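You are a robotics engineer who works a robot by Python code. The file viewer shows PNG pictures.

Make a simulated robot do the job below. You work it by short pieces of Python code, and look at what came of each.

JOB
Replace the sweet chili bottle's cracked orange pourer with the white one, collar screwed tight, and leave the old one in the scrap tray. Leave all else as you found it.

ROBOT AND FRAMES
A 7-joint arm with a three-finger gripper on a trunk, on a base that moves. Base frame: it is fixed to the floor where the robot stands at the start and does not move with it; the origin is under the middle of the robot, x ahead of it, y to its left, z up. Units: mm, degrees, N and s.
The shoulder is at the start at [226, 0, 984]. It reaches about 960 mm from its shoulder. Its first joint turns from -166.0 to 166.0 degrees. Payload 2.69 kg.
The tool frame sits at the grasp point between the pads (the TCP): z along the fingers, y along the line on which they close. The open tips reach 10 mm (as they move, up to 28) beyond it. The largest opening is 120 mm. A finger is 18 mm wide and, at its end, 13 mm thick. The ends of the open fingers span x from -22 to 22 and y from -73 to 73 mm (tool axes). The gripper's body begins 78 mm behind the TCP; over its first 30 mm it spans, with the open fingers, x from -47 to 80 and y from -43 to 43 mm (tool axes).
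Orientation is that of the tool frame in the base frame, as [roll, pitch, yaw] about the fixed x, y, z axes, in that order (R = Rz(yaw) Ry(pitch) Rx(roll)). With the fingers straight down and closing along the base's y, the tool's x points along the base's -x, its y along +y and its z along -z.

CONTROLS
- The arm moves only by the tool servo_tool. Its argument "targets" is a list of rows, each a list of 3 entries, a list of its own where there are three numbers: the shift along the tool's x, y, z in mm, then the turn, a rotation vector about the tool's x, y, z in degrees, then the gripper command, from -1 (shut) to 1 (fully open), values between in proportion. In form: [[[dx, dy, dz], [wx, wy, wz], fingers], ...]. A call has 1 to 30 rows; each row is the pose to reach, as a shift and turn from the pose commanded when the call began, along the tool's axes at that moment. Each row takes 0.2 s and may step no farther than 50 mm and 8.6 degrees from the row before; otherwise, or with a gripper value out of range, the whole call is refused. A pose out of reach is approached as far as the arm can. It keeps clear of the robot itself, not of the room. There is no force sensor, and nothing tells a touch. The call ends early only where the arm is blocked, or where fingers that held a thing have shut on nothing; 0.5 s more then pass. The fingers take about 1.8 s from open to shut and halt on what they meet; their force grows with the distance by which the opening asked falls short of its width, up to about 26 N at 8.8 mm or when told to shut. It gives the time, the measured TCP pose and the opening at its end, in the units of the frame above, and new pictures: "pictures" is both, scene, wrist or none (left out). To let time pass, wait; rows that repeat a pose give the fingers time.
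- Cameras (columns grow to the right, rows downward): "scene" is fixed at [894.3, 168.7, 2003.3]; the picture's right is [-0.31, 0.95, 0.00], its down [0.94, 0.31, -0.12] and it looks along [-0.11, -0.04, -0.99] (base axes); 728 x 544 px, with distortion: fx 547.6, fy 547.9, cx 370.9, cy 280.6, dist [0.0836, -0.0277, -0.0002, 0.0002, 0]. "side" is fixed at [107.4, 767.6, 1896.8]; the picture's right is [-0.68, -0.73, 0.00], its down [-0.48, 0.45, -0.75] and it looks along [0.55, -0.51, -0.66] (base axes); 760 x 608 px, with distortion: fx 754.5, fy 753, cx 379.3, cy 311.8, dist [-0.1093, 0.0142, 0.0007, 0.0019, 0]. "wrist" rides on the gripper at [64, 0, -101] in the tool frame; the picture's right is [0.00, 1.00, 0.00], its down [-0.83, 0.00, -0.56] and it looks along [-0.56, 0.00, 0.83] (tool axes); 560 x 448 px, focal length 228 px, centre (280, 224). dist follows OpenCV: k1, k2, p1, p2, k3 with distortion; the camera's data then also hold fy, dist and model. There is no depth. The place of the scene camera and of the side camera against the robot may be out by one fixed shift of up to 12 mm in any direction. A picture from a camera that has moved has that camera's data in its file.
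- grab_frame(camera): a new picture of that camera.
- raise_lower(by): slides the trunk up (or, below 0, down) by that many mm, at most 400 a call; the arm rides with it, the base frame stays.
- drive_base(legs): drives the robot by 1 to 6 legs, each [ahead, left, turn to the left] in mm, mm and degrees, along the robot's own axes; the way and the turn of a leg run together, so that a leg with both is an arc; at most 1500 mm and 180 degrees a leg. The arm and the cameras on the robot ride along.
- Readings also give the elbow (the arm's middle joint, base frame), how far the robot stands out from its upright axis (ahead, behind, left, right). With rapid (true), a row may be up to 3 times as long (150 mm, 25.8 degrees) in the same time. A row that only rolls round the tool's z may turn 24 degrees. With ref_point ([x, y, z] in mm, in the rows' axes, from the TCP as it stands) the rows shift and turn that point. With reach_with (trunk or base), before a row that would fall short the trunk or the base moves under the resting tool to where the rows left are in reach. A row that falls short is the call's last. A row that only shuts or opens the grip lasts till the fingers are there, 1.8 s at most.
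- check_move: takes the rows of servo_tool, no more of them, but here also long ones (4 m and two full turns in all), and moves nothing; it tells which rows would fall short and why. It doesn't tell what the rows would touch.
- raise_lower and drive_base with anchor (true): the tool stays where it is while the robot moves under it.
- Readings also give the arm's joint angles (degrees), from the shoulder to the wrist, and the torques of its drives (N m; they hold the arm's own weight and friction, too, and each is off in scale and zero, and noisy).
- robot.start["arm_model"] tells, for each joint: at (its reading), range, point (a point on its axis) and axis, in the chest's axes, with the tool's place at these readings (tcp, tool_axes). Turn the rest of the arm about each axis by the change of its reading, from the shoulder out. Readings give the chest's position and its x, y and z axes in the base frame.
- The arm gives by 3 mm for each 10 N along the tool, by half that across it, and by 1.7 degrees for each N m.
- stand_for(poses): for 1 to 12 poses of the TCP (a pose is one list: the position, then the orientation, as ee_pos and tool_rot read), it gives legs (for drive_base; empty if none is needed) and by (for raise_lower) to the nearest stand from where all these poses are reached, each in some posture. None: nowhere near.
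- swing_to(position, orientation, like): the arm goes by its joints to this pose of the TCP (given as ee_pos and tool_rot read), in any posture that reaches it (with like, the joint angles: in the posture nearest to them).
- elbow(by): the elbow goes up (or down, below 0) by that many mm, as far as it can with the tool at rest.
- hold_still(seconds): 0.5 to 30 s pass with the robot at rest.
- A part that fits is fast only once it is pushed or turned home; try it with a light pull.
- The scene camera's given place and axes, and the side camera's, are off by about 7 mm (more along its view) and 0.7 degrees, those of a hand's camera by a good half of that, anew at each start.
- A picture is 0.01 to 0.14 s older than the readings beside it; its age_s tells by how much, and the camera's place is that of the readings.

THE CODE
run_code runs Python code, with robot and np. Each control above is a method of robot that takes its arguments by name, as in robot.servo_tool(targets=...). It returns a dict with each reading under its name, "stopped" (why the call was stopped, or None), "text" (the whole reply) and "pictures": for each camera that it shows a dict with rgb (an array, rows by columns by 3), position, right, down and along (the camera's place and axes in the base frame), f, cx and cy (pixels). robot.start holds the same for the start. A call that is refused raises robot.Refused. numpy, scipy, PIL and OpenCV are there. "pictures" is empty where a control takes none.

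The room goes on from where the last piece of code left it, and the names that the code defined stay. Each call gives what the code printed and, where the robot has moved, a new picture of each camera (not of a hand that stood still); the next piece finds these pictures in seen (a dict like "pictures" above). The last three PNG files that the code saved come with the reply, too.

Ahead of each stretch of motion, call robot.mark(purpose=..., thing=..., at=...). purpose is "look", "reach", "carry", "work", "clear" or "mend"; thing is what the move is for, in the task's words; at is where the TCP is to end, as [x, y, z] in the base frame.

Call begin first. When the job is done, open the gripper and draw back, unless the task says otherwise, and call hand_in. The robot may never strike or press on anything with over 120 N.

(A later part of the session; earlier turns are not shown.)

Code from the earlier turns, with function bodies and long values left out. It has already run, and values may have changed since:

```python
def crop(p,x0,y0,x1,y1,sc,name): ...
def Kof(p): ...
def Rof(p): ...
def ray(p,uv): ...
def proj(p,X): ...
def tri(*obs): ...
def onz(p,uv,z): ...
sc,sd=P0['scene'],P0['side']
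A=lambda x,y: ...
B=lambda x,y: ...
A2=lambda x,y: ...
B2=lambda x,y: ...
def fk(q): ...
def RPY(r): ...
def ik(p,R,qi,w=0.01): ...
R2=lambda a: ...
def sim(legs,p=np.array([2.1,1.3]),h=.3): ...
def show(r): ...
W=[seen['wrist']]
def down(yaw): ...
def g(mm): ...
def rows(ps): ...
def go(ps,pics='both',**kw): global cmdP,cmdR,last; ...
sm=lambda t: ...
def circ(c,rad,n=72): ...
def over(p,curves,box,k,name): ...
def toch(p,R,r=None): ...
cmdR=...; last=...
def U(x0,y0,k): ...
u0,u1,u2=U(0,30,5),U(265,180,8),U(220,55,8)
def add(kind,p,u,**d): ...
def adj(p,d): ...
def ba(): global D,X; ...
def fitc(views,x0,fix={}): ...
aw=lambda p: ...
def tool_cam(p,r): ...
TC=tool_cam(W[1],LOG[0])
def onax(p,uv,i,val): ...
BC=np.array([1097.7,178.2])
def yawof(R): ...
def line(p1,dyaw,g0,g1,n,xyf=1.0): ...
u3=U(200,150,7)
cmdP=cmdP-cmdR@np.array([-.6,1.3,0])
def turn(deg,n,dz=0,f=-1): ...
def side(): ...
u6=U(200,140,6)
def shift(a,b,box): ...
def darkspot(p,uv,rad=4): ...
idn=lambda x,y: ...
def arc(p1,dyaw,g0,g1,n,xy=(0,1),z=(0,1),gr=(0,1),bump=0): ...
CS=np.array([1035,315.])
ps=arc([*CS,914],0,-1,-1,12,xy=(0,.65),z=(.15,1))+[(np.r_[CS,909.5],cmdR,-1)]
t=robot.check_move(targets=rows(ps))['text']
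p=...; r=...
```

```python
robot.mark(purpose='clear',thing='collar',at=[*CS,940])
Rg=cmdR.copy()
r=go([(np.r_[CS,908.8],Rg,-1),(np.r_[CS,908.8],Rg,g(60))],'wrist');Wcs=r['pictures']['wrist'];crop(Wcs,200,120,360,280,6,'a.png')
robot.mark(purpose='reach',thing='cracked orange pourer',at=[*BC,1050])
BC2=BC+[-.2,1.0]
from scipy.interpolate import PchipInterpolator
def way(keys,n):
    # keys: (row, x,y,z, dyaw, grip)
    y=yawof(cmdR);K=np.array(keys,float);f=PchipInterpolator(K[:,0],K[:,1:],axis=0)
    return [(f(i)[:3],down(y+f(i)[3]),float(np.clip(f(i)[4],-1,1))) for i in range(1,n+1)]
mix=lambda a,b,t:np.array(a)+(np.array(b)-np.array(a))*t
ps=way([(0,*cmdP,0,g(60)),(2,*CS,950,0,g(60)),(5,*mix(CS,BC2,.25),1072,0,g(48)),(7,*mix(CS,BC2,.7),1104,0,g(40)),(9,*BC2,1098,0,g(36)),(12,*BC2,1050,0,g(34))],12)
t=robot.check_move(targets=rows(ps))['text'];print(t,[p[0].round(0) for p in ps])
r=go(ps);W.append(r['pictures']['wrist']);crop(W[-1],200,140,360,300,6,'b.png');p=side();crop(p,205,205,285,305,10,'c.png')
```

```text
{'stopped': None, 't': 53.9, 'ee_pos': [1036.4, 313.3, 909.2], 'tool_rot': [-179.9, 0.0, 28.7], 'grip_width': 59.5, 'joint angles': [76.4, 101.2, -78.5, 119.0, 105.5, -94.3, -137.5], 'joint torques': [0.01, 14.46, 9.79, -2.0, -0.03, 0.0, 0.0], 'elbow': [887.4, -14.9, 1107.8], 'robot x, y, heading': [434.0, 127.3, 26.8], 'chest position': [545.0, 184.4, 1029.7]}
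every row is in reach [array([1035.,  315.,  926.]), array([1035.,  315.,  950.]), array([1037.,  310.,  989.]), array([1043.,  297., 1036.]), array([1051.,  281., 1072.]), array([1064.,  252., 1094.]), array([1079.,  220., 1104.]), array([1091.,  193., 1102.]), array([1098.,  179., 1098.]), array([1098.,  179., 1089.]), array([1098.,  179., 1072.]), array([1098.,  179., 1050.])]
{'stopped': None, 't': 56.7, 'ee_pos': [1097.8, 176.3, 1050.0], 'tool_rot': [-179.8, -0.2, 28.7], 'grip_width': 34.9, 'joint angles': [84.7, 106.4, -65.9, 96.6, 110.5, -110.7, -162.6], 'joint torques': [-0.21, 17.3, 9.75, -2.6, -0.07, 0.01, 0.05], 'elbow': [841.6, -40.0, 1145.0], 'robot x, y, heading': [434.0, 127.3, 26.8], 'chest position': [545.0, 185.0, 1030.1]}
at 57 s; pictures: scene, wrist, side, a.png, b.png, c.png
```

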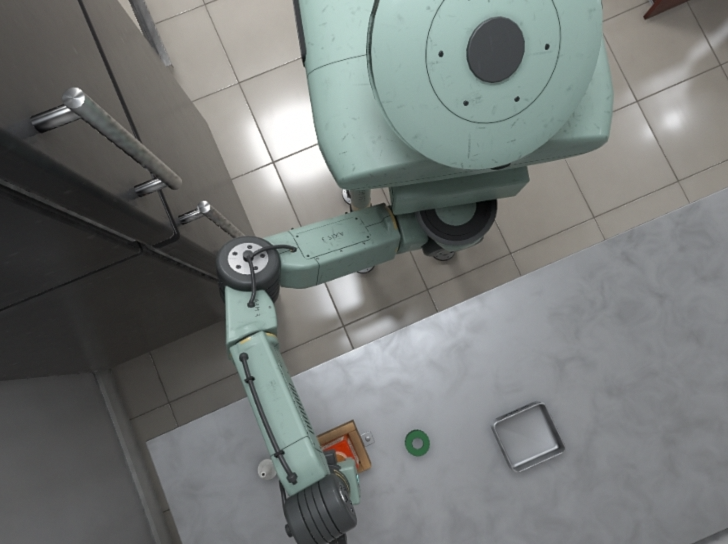

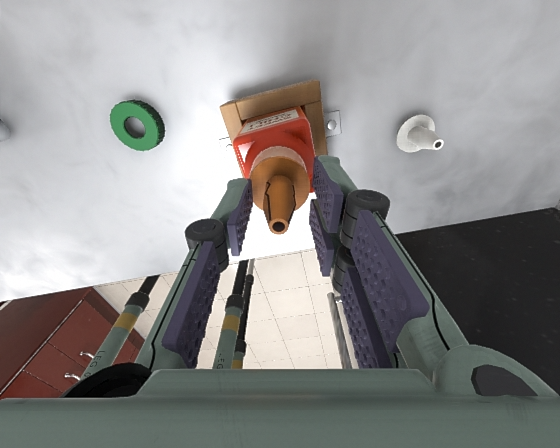

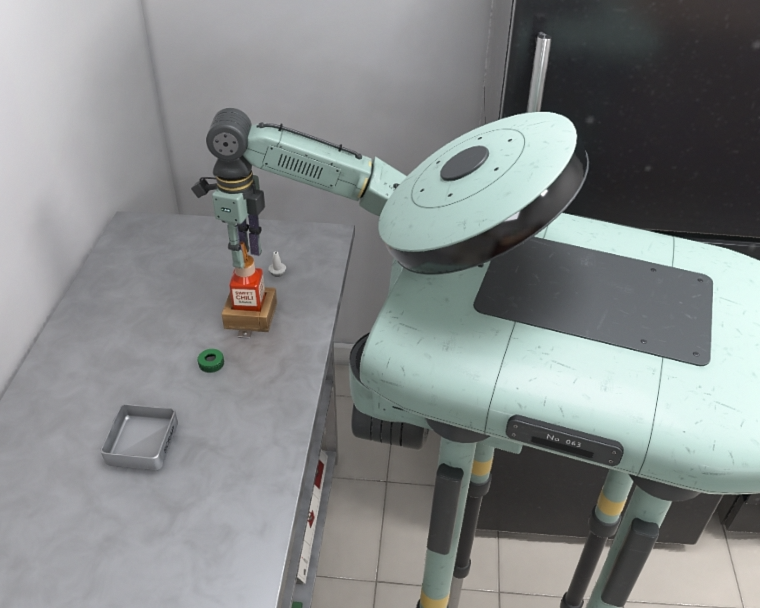

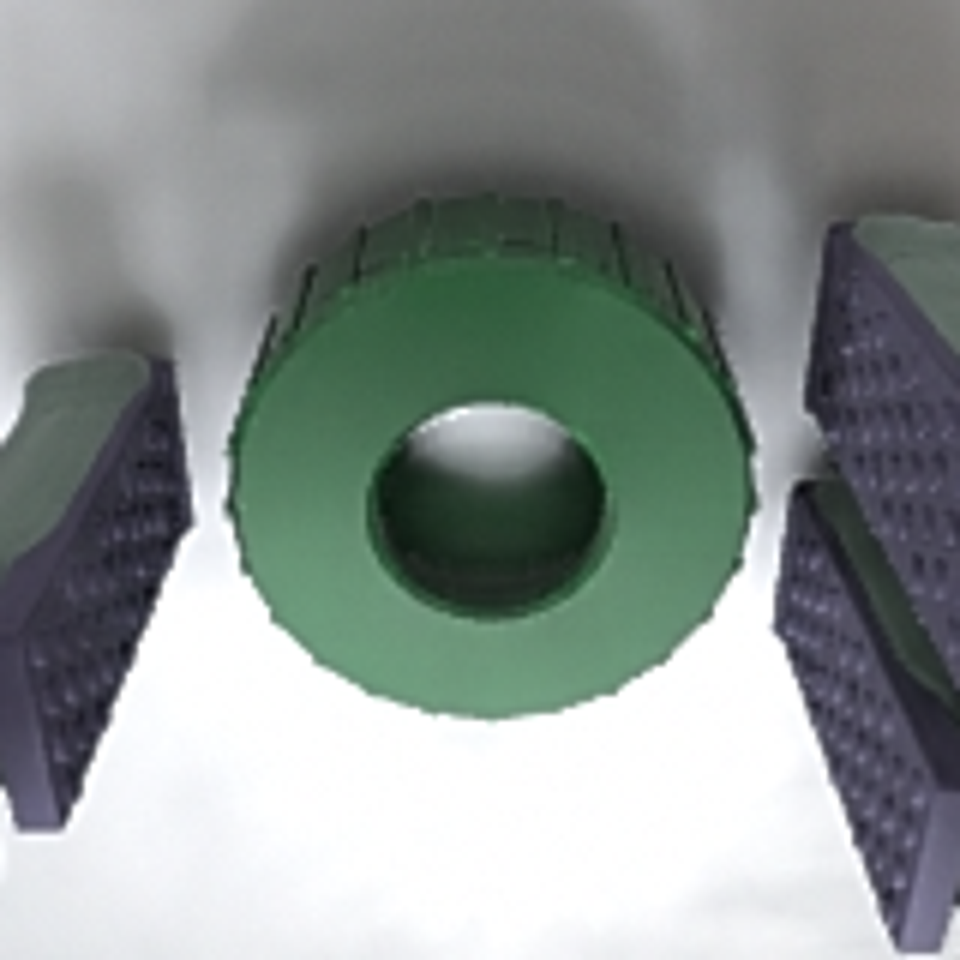

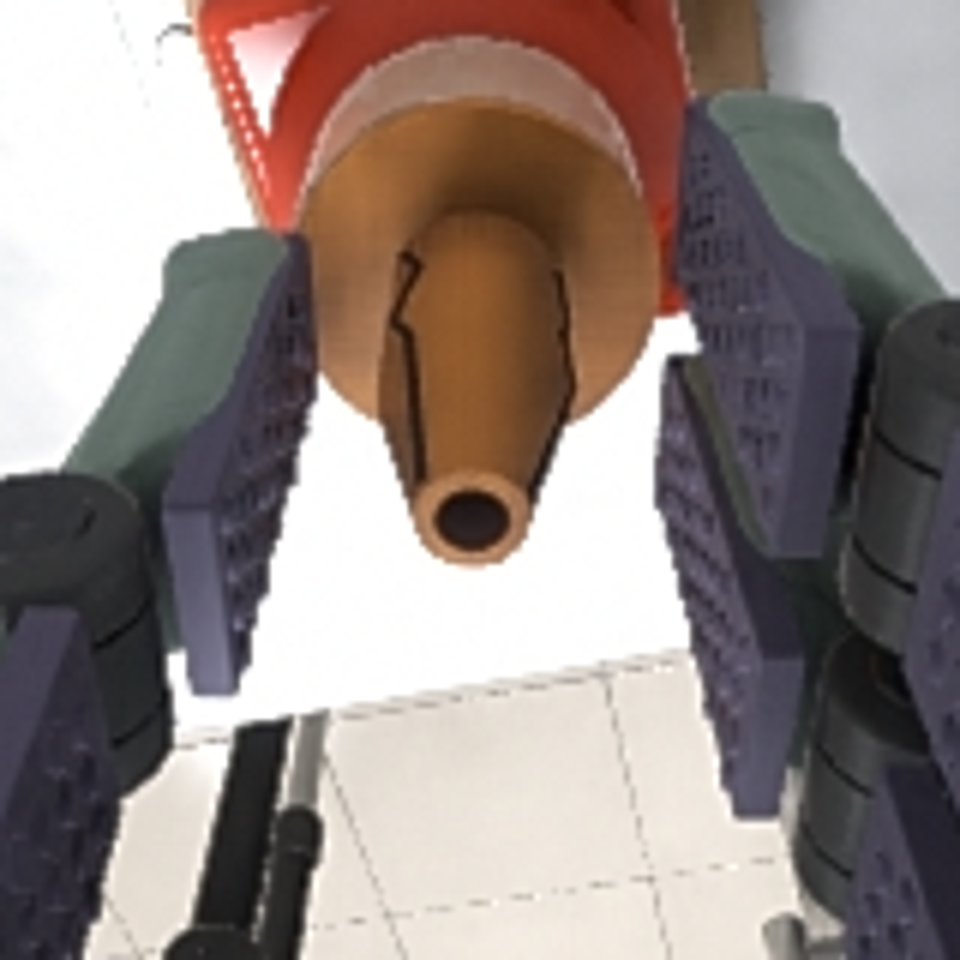

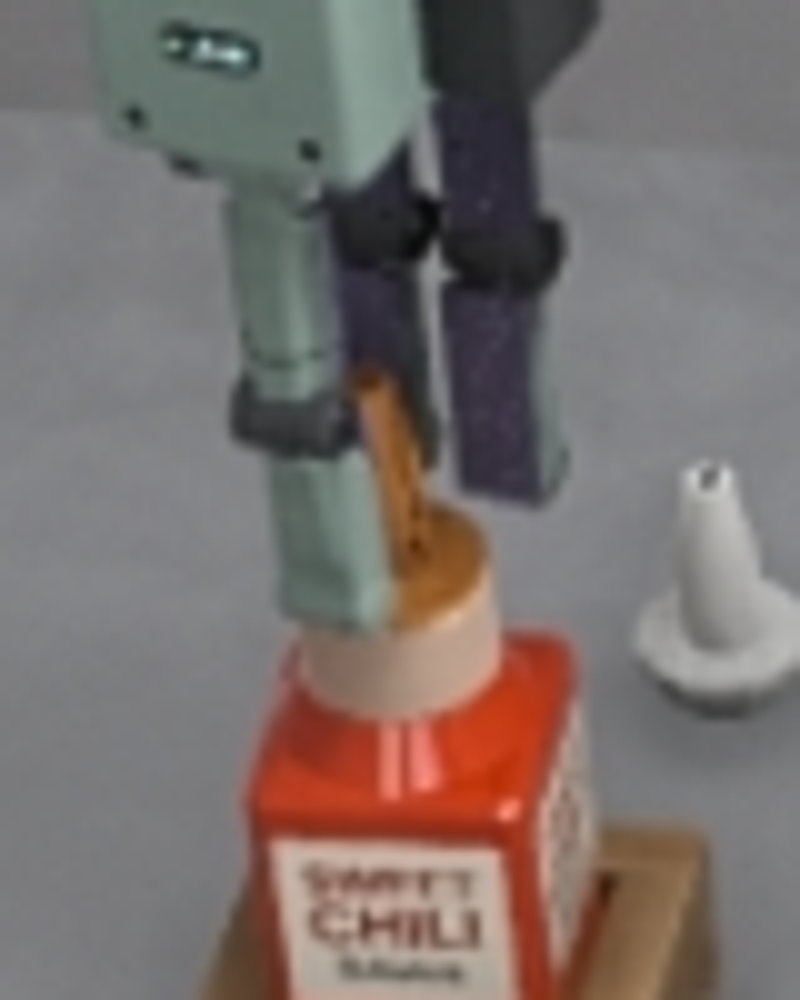

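```python
o=onax(TC,u6(471,520),2,-16.3);print(o, fitc([(TC,[u6(*a) for a in[(300,235),(370,140),(480,108),(590,140),(657,260),(620,385),(345,400)]])],[0,0,24,18],{2:24.5}))
d=cmdR@np.array([o[0]+.3,o[1]-1.1,0]);pg=cmdP+d;print(pg)
robot.mark(purpose='reach',thing='cracked orange pourer',at=pg.tolist())
r=go([(pg,cmdR,g(26)),(pg,cmdR,-1)]);Wog=r['pictures']['wrist'];rog=r;pog=pg.copy();crop(Wog,200,120,360,280,6,'a.png')
if 12<r['grip_width']<20:
    robot.mark(purpose='work',thing='cracked orange pourer: draw it out of the neck',at=(pg+[0,0,16]).tolist())
    r=go(turn(0,4,16));W.append(r['pictures']['wrist']);crop(W[-1],200,120,360,280,6,'b.png');p=side();crop(p,205,205,285,305,10,'c.png');print(shift(sd,p,(230,286,264,308)))
```

```text
[  1.18  -1.18 -16.3 ] (array([ 1.18, -0.9 , 24.5 , 18.58]), np.float64(0.20820682316909617))
[1097.69  181.91 1050.  ]
{'stopped': None, 't': 57.6, 'ee_pos': [1097.7, 179.6, 1050.0], 'tool_rot': [-179.8, -0.2, 28.7], 'grip_width': 15.6, 'joint angles': [84.3, 106.4, -65.9, 96.5, 110.5, -110.7, -162.2], 'joint torques': [-0.07, 16.96, 9.48, -2.34, -0.04, -0.02, 0.02], 'elbow': [845.4, -41.4, 1148.4], 'robot x, y, heading': [434.0, 127.3, 26.8], 'chest position': [545.1, 185.0, 1030.0]}
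{'stopped': None, 't': 58.7, 'ee_pos': [1097.9, 180.5, 1065.7], 'tool_rot': [-179.8, -0.2, 28.7], 'grip_width': 15.6, 'joint angles': [83.5, 107.4, -64.8, 94.8, 111.2, -112.1, -162.4], 'joint torques': [0.31, 16.88, 9.32, -2.55, -0.05, -0.13, -0.01], 'elbow': [847.5, -37.4, 1149.3], 'robot x, y, heading': [434.0, 127.3, 26.8], 'chest position': [545.1, 185.0, 1030.0]}
(array([0.4 , 0.03]), 0.905)
at 59 s; pictures: scene, wrist, side, a.png, b.png, c.png
```

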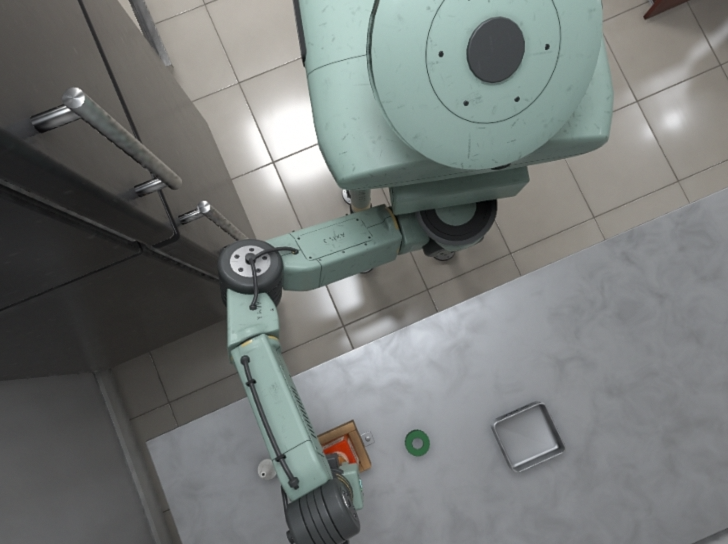

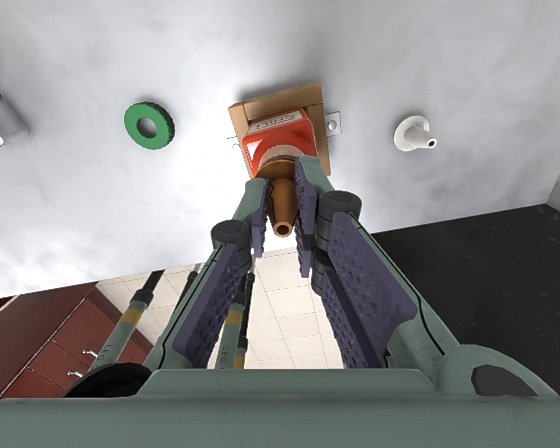

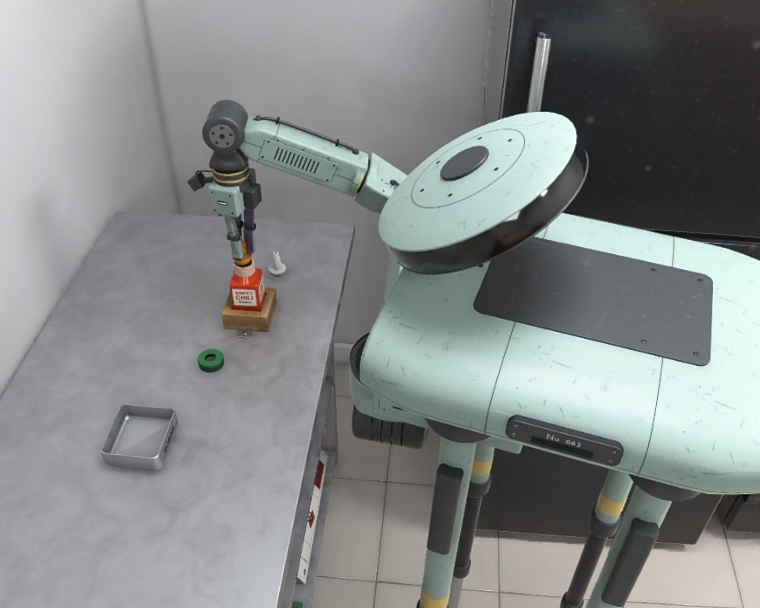

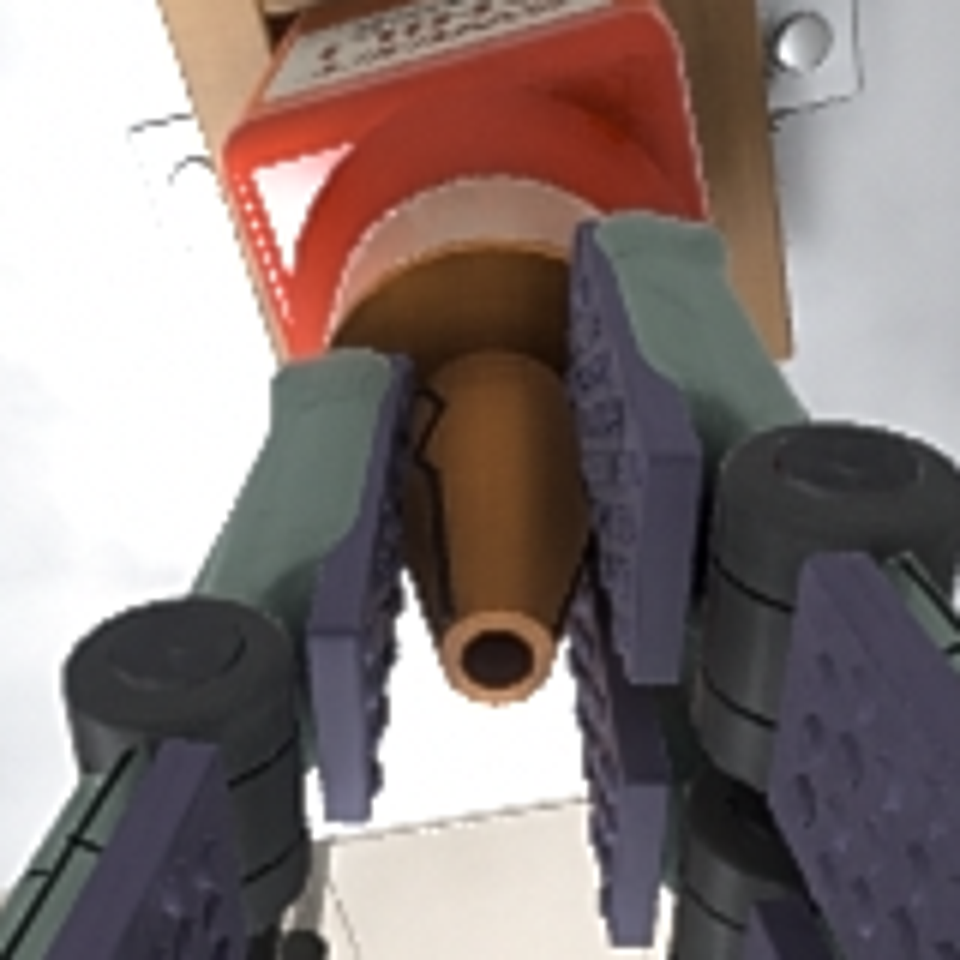

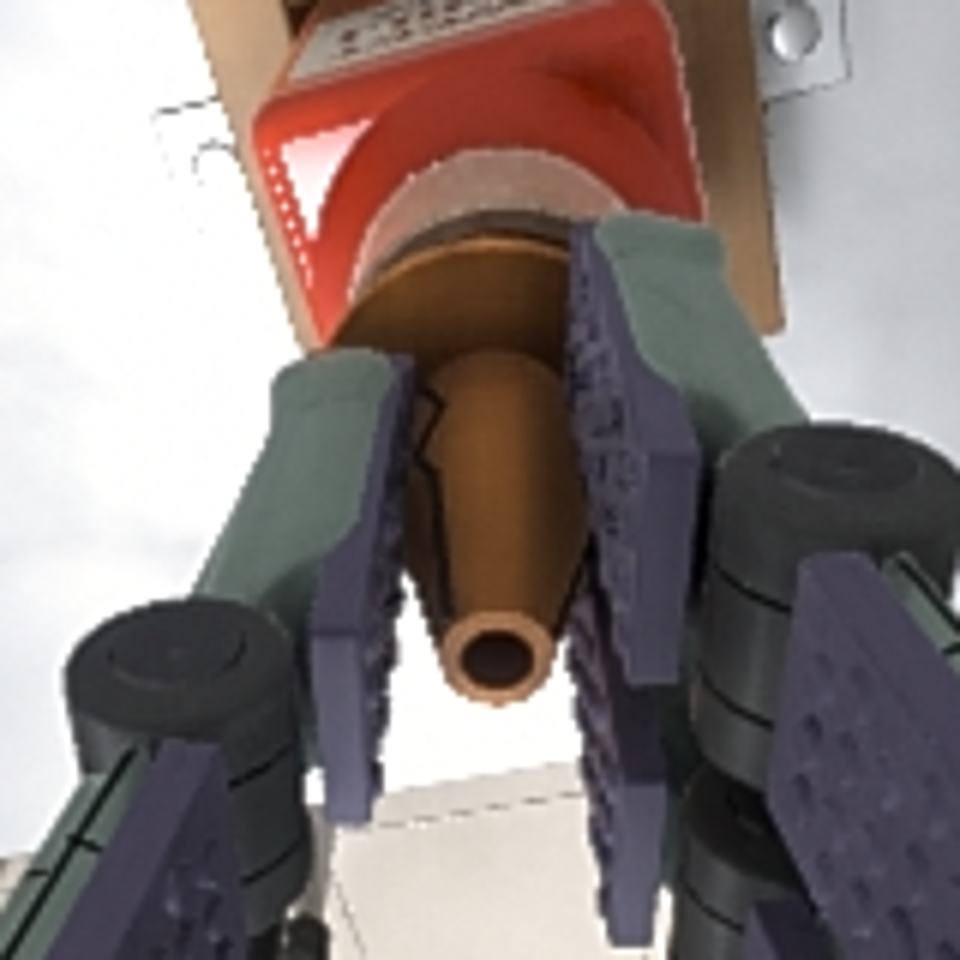

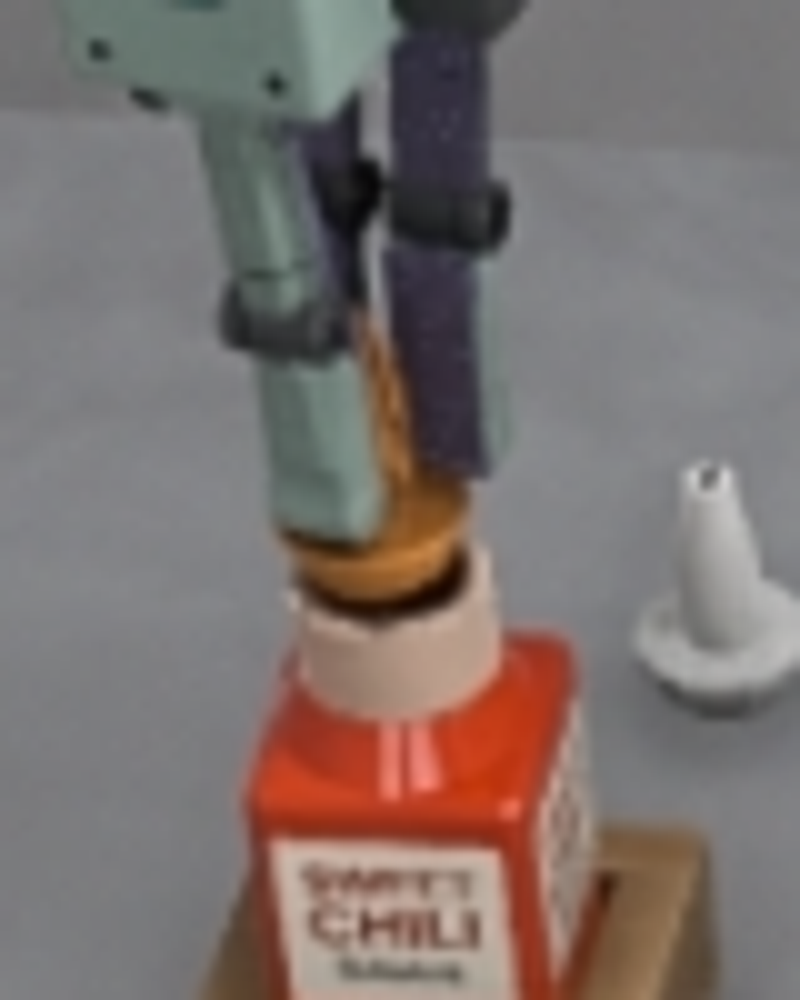

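```python
TR=np.mean([X[f't{i}'] for i in range(4)],0)[:2];print(TR)
a=cmdP[:2].copy()
ps=way([(0,*cmdP,0,-1),(1,*a,1080,0,-1),(3,*mix(a,TR,.13),1086,0,-1),(6,*mix(a,TR,.48),1066,0,-1),(9,*mix(a,TR,.82),1022,0,-1),(12,*TR,968,0,-1),(14,*TR,932,0,-1),(15,*TR,926.5,0,-1)],15)
t=robot.check_move(targets=rows(ps))['text'];print(t)
if t.startswith('every'):
    robot.mark(purpose='carry',thing='cracked orange pourer: to the scrap tray',at=[*TR,926.5])
    r=go(ps);W.append(r['pictures']['wrist']);crop(W[-1],160,80,400,280,4,'b.png');p=side();crop(p,90,380,190,480,8,'c.png')
```

```text
[955.47 508.05]
every row is in reach
{'stopped': None, 't': 62.0, 'ee_pos': [956.6, 506.0, 929.5], 'tool_rot': [-179.8, -0.1, 28.6], 'grip_width': 15.6, 'joint angles': [47.0, 105.5, -78.7, 115.5, 108.9, -92.8, -111.2], 'joint torques': [-0.36, 13.85, 7.85, -2.25, -0.32, 0.03, 0.0], 'elbow': [968.4, 147.7, 1133.1], 'robot x, y, heading': [434.0, 127.3, 26.8], 'chest position': [544.7, 184.7, 1030.0]}
at 62 s; pictures: scene, wrist, side, b.png, c.png
```

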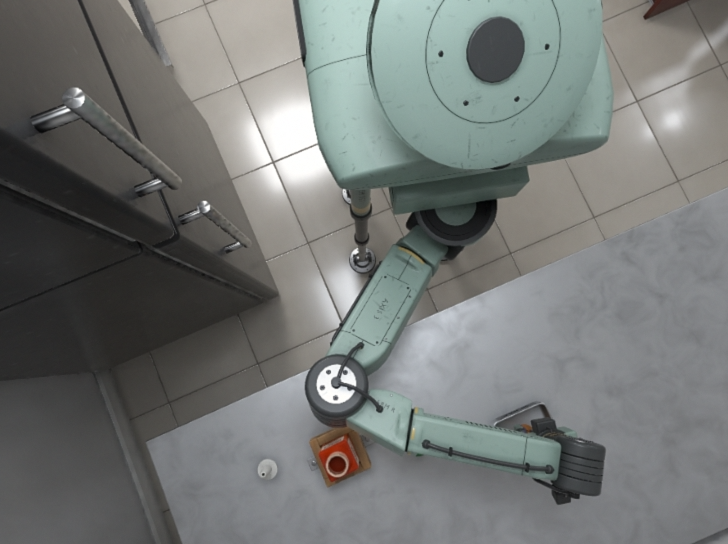

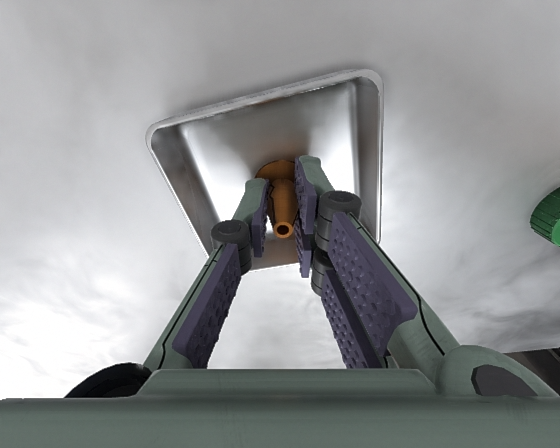

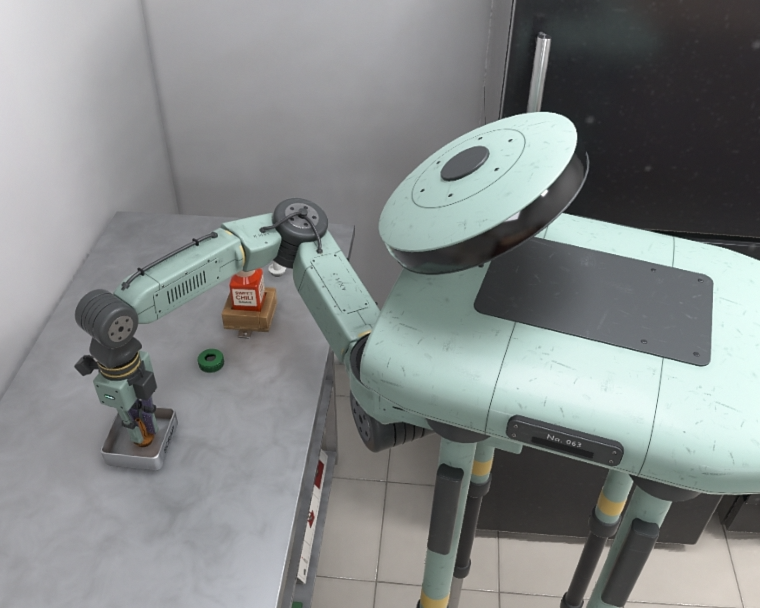

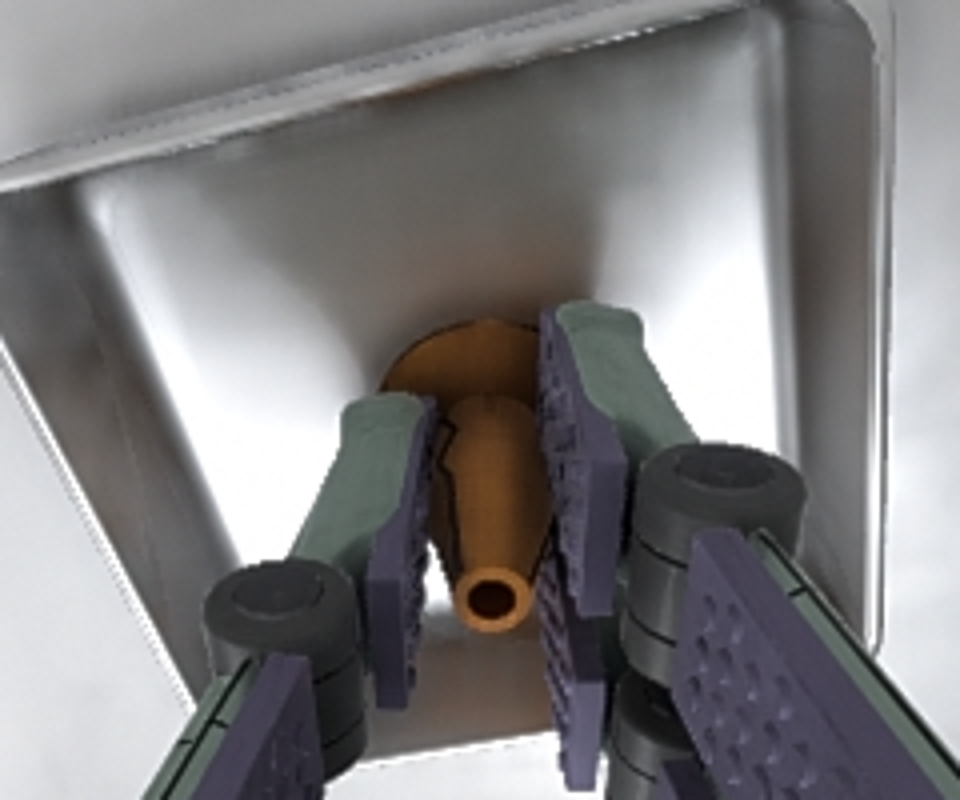

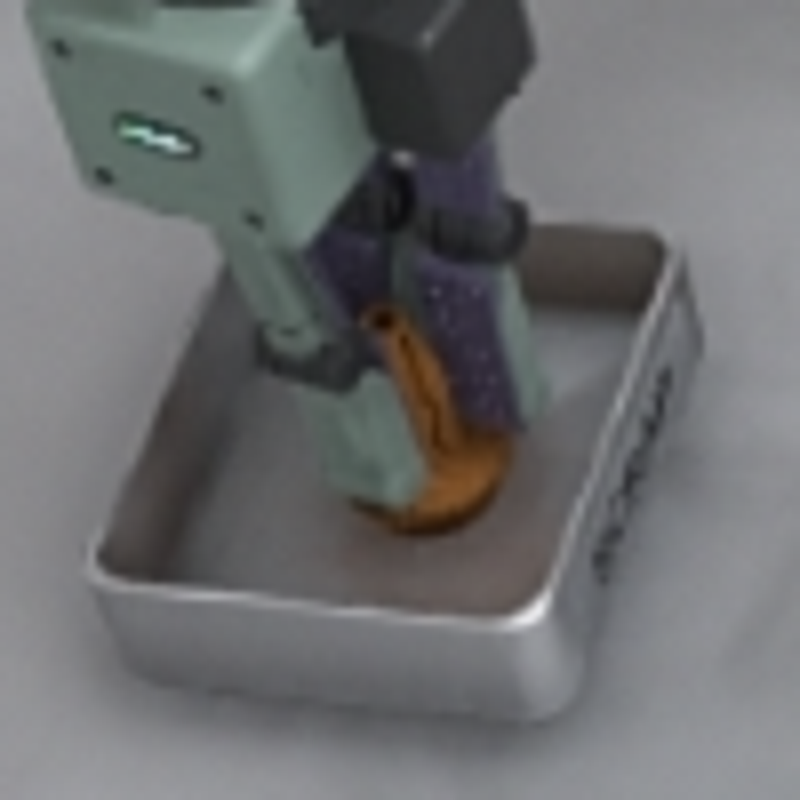

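```python
WP=np.array([1171.2,54.6])+[0,1.8]
print(ik(*toch(np.r_[WP,925],cmdR),np.array([86,100,-75,85,100,-100,-160.]))[0])
Rg=cmdR.copy();a=cmdP[:2].copy()
keys=[(0,*a,928,0,g(36)),(2,*a,975,-2,g(36)),(4,*mix(a,WP,.12),1035,-6,g(36)),(7,*mix(a,WP,.40),1075,-12,g(36)),(11,*mix(a,WP,.78),1078,-20,g(36)),(13,*mix(a,WP,.94),1062,-23,g(36)),(15,*WP,1005,-25,g(36)),(17,*WP,950,-25,g(36)),(19,*WP,924.5,-25,g(36))]
ps=way(keys,19)
t=robot.check_move(targets=rows(ps))['text'];print(t,np.linalg.norm(np.diff([p[0] for p in ps],axis=0),axis=1))
q,e=ik(*toch(ps[-1][0],ps[-1][1]),np.array([86,100,-75,85,100,-100,-160.]));print(q,e,np.array(last['chest axes']).T@fk(q)[2][3]+last['chest position'])
if t.startswith('every'):
    robot.mark(purpose='clear',thing='cracked orange pourer',at=[*a,975])
    r=go([(np.r_[a,928],Rg,g(22)),(np.r_[a,928],Rg,g(36))],None)
    robot.mark(purpose='reach',thing='white pourer',at=[*WP,924.5])
    r=go(ps);W.append(r['pictures']['wrist']);crop(W[-1],200,140,360,300,6,'b.png');p=side();crop(p,225,205,325,305,9,'c.png')
```

```text
[  87.46   91.63  -72.74   91.82   89.99 -106.88 -172.  ]
every row is in reach [25.03 38.16 48.13 45.77 51.16 49.73 48.16 48.99 47.97 45.11 45.61 36.47 32.03 33.76 30.14 24.86 15.76  9.74]
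[  87.72   98.25  -79.83   84.78   97.42 -100.81 -158.48] 8.285758555423708e-05 [ 837.58  -63.31 1087.91]
{'stopped': None, 't': 62.8, 'ee_pos': [955.6, 506.1, 928.9], 'tool_rot': [179.8, 0.0, 28.7], 'grip_width': 35.7, 'joint angles': [46.6, 105.8, -78.9, 115.3, 108.9, -93.1, -111.0], 'joint torques': [0.11, 15.12, 9.89, -2.44, -0.06, -0.04, 0.0], 'elbow': [970.3, 146.1, 1133.5], 'robot x, y, heading': [434.0, 127.3, 26.8], 'chest position': [545.1, 185.0, 1029.7]}
Traceback (most recent call last):
  File "code30", line 13, in <module>
    r=go(ps);W.append(r['pictures']['wrist']);crop(W[-1],200,140,360,300,6,'b.png');p=side();crop(p,225,205,325,305,9,'c.png')
  File "code7", line 13, in go
    r=robot.servo_tool(targets=rows(ps),**({'pictures':pics} if pics else {}),**kw)
Refused: row 6 steps farther than a row can; nothing moved
at 63 s; pictures: scene, wrist, side
```

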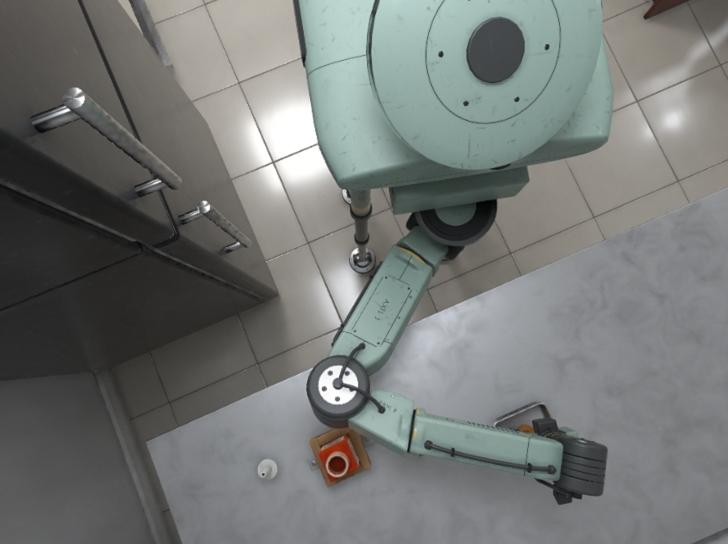

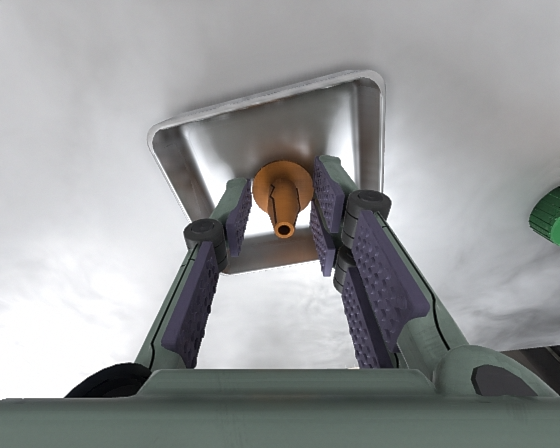

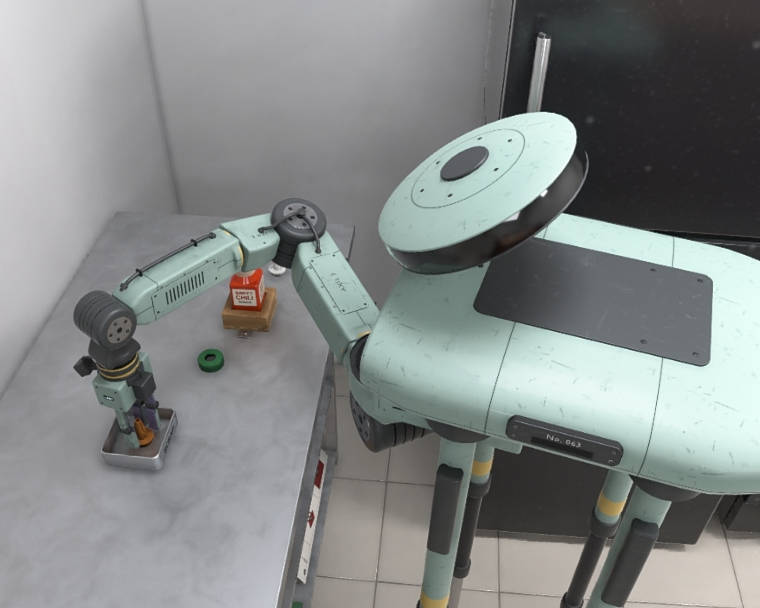

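```python
def way(keys,n):
    y=yawof(cmdR);K=np.array(keys,float);f=PchipInterpolator(K[:,0]*n/K[-1,0],K[:,1:],axis=0)
    return [(f(i)[:3],down(y+f(i)[3]),float(np.clip(f(i)[4],-1,1))) for i in range(1,n+1)]
keys[1]=(2,*a,986,-2,g(36));keys[2]=(4,*mix(a,WP,.12),1045,-6,g(36));keys[-1]=(19,*WP,925,-25,g(36))
ps=way(keys,21);print(np.linalg.norm(np.diff([cmdP]+[p[0] for p in ps],axis=0),axis=1).max())
robot.mark(purpose='reach',thing='white pourer',at=[*WP,925])
r=go(ps);W.append(r['pictures']['wrist']);crop(W[-1],200,140,360,300,6,'b.png');p=side();crop(p,225,205,325,305,9,'c.png')
```

```text
45.895881540044435
{'stopped': None, 't': 67.4, 'ee_pos': [1172.0, 53.2, 925.0], 'tool_rot': [-179.7, 0.1, 3.9], 'grip_width': 35.7, 'joint angles': [88.0, 99.0, -80.4, 84.3, 98.4, -100.3, -159.2], 'joint torques': [0.45, 20.14, 10.3, -0.46, -0.1, 0.07, 0.05], 'elbow': [834.8, -60.9, 1091.2], 'robot x, y, heading': [434.1, 127.3, 26.8], 'chest position': [544.6, 185.5, 1028.4]}
at 67 s; pictures: scene, wrist, side, b.png, c.png
```

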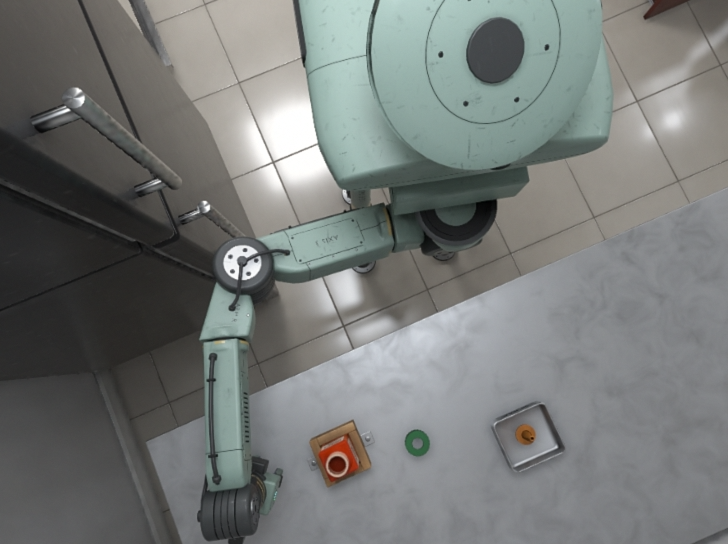

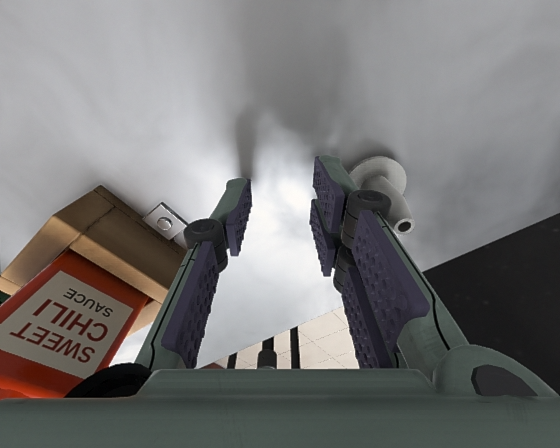

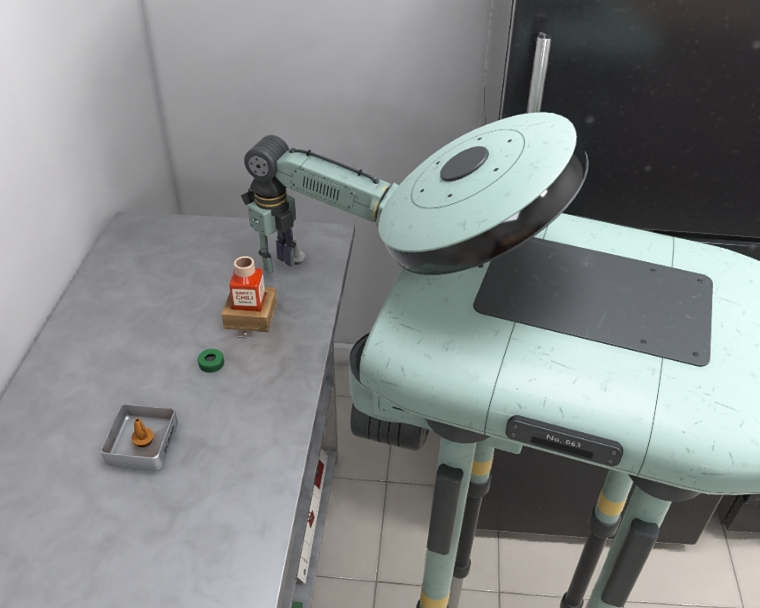

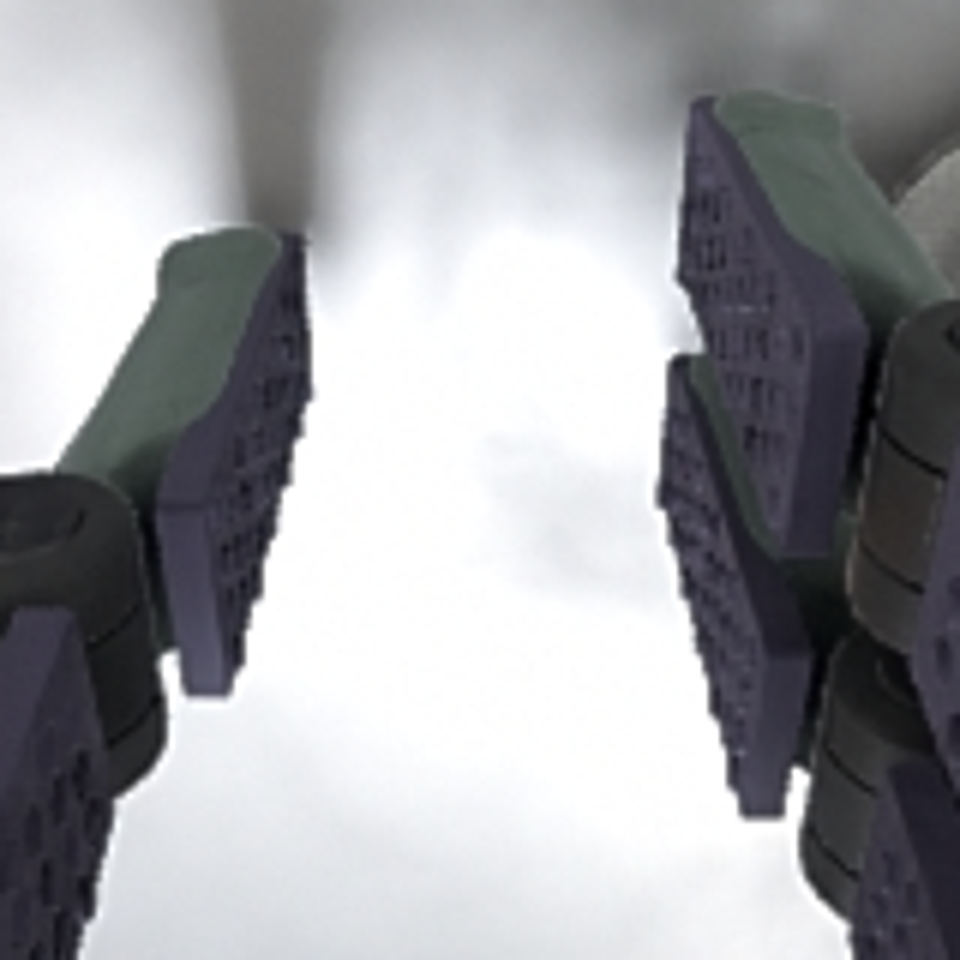

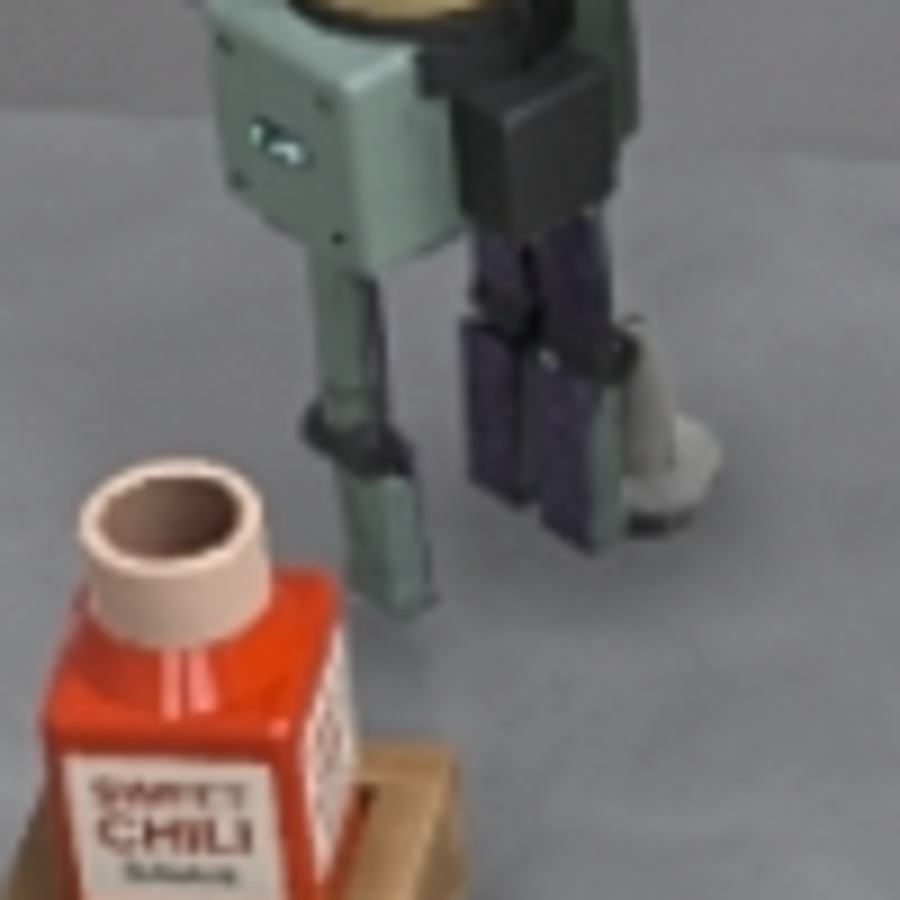

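```python
print(r['text'])
q=darkspot(W[-1],(404,226),6);o=onax(TC,q,2,-15.5);print(q,o,onz(aw(W[-1]),q,940.5))
crop(W[-1],320,130,440,250,8,'b.png')
print(shift(sd,seen['side'],(230,286,264,308)),shift(sd,seen['side'],(220,312,275,340)))
over(aw(W[-1]),[circ([*onz(aw(W[-1]),q,940.5)[:2],899.5],18.6)],(320,130,440,250),8,'b.png')
```

```text
t: 67.4
ee_pos: [1172.0, 53.2, 925.0]
tool_rot: [-179.7, 0.1, 3.9]
grip_width: 35.7
joint angles: [88.0, 99.0, -80.4, 84.3, 98.4, -100.3, -159.2]
joint torques: [0.45, 20.14, 10.3, -0.46, -0.1, 0.07, 0.05]
elbow: [834.8, -60.9, 1091.2]
joints allow a turn about the tool's z of: [250.0, -10.0]
trunk travel left (down, up): [-607.0, 6.0]
robot x, y, heading: [434.1, 127.3, 26.8]
stands out: [710.0, 306.0, 306.0, 450.0]
chest position: [544.6, 185.5, 1028.4]
chest axes: [[0.8916, 0.4528, 0.0], [-0.4528, 0.8916, 0.0001], [0.0, -0.0001, 1.0]]
(np.float64(404.404538341158), np.float64(226.61833005199657)) [  0.7   56.82 -15.5 ] [1176.83   -1.56  940.5 ]
(array([0.42, 0.06]), 0.962) (array([0.08, 0.01]), 0.979)
at 67 s; pictures: b.png
```

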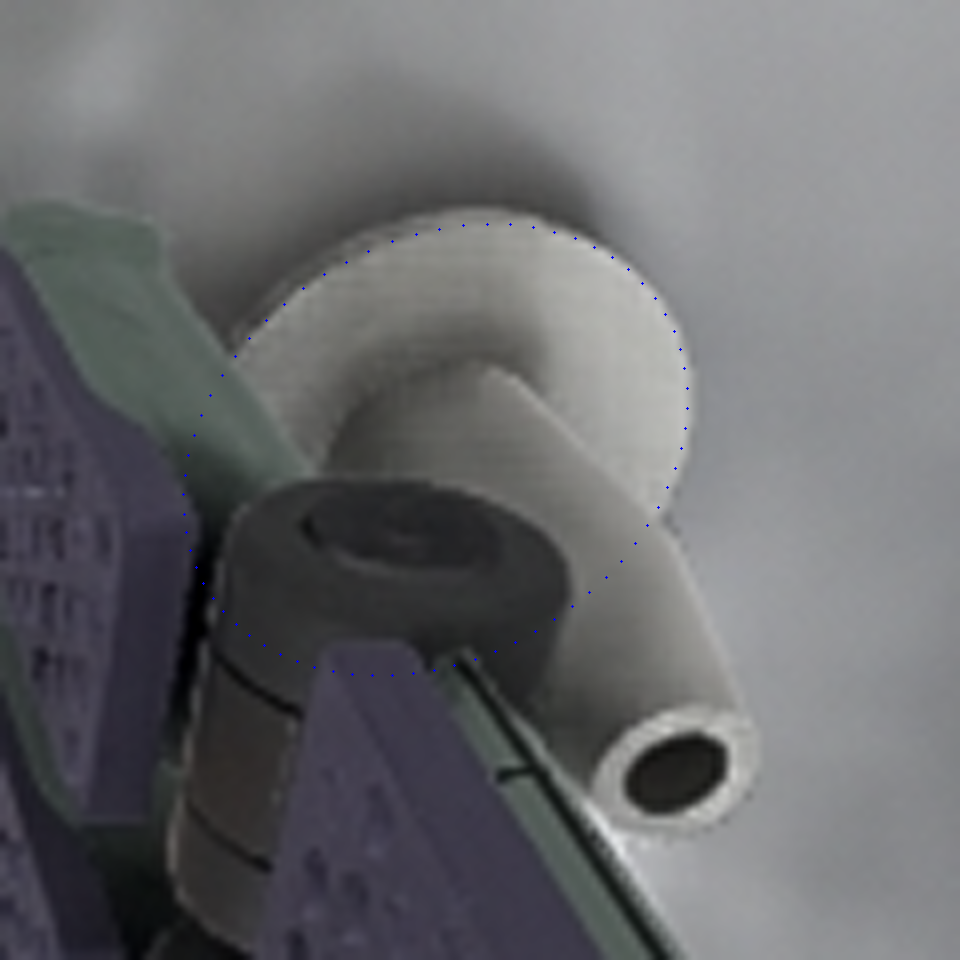

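```python
a=cmdP[:2].copy();WP=(cmdP+cmdR@np.array([o[0]+.3,o[1]-1.1,0]))[:2];print(WP)
ps=way([(0,*cmdP,0,g(36)),(3,*a,974,-2,g(40)),(5,*mix(a,WP,.55),984,-5,g(42)),(7,*WP,976,-7,g(42))],7)
t=robot.check_move(targets=rows(ps))['text'];print(t)
robot.mark(purpose='mend',thing='white pourer',at=[*WP,925])
r=go(ps);W.append(r['pictures']['wrist']);crop(W[-1],200,110,360,270,6,'b.png')
uv=proj(TC,[0,1,35.5])[0];q=darkspot(W[-1],uv,8);o=onax(TC,q,2,r['ee_pos'][2]-940.5);print(uv,q,o)
```

```text
[1175.98    0.88]
every row is in reach
{'stopped': None, 't': 69.4, 'ee_pos': [1177.9, -0.7, 977.0], 'tool_rot': [179.9, -0.1, -3.1], 'grip_width': 42.6, 'joint angles': [87.9, 102.3, -77.7, 73.8, 98.7, -104.9, -161.6], 'joint torques': [0.24, 21.36, 9.94, -0.4, -0.04, 0.02, 0.06], 'elbow': [833.2, -59.1, 1113.0], 'robot x, y, heading': [434.0, 127.3, 26.8], 'chest position': [545.0, 185.5, 1029.6]}
[282.37 182.9 ] (np.float64(283.3250032968482), np.float64(183.25412106026639)) [-0.68  1.64 36.5 ]
at 69 s; pictures: scene, wrist, side, b.png
```

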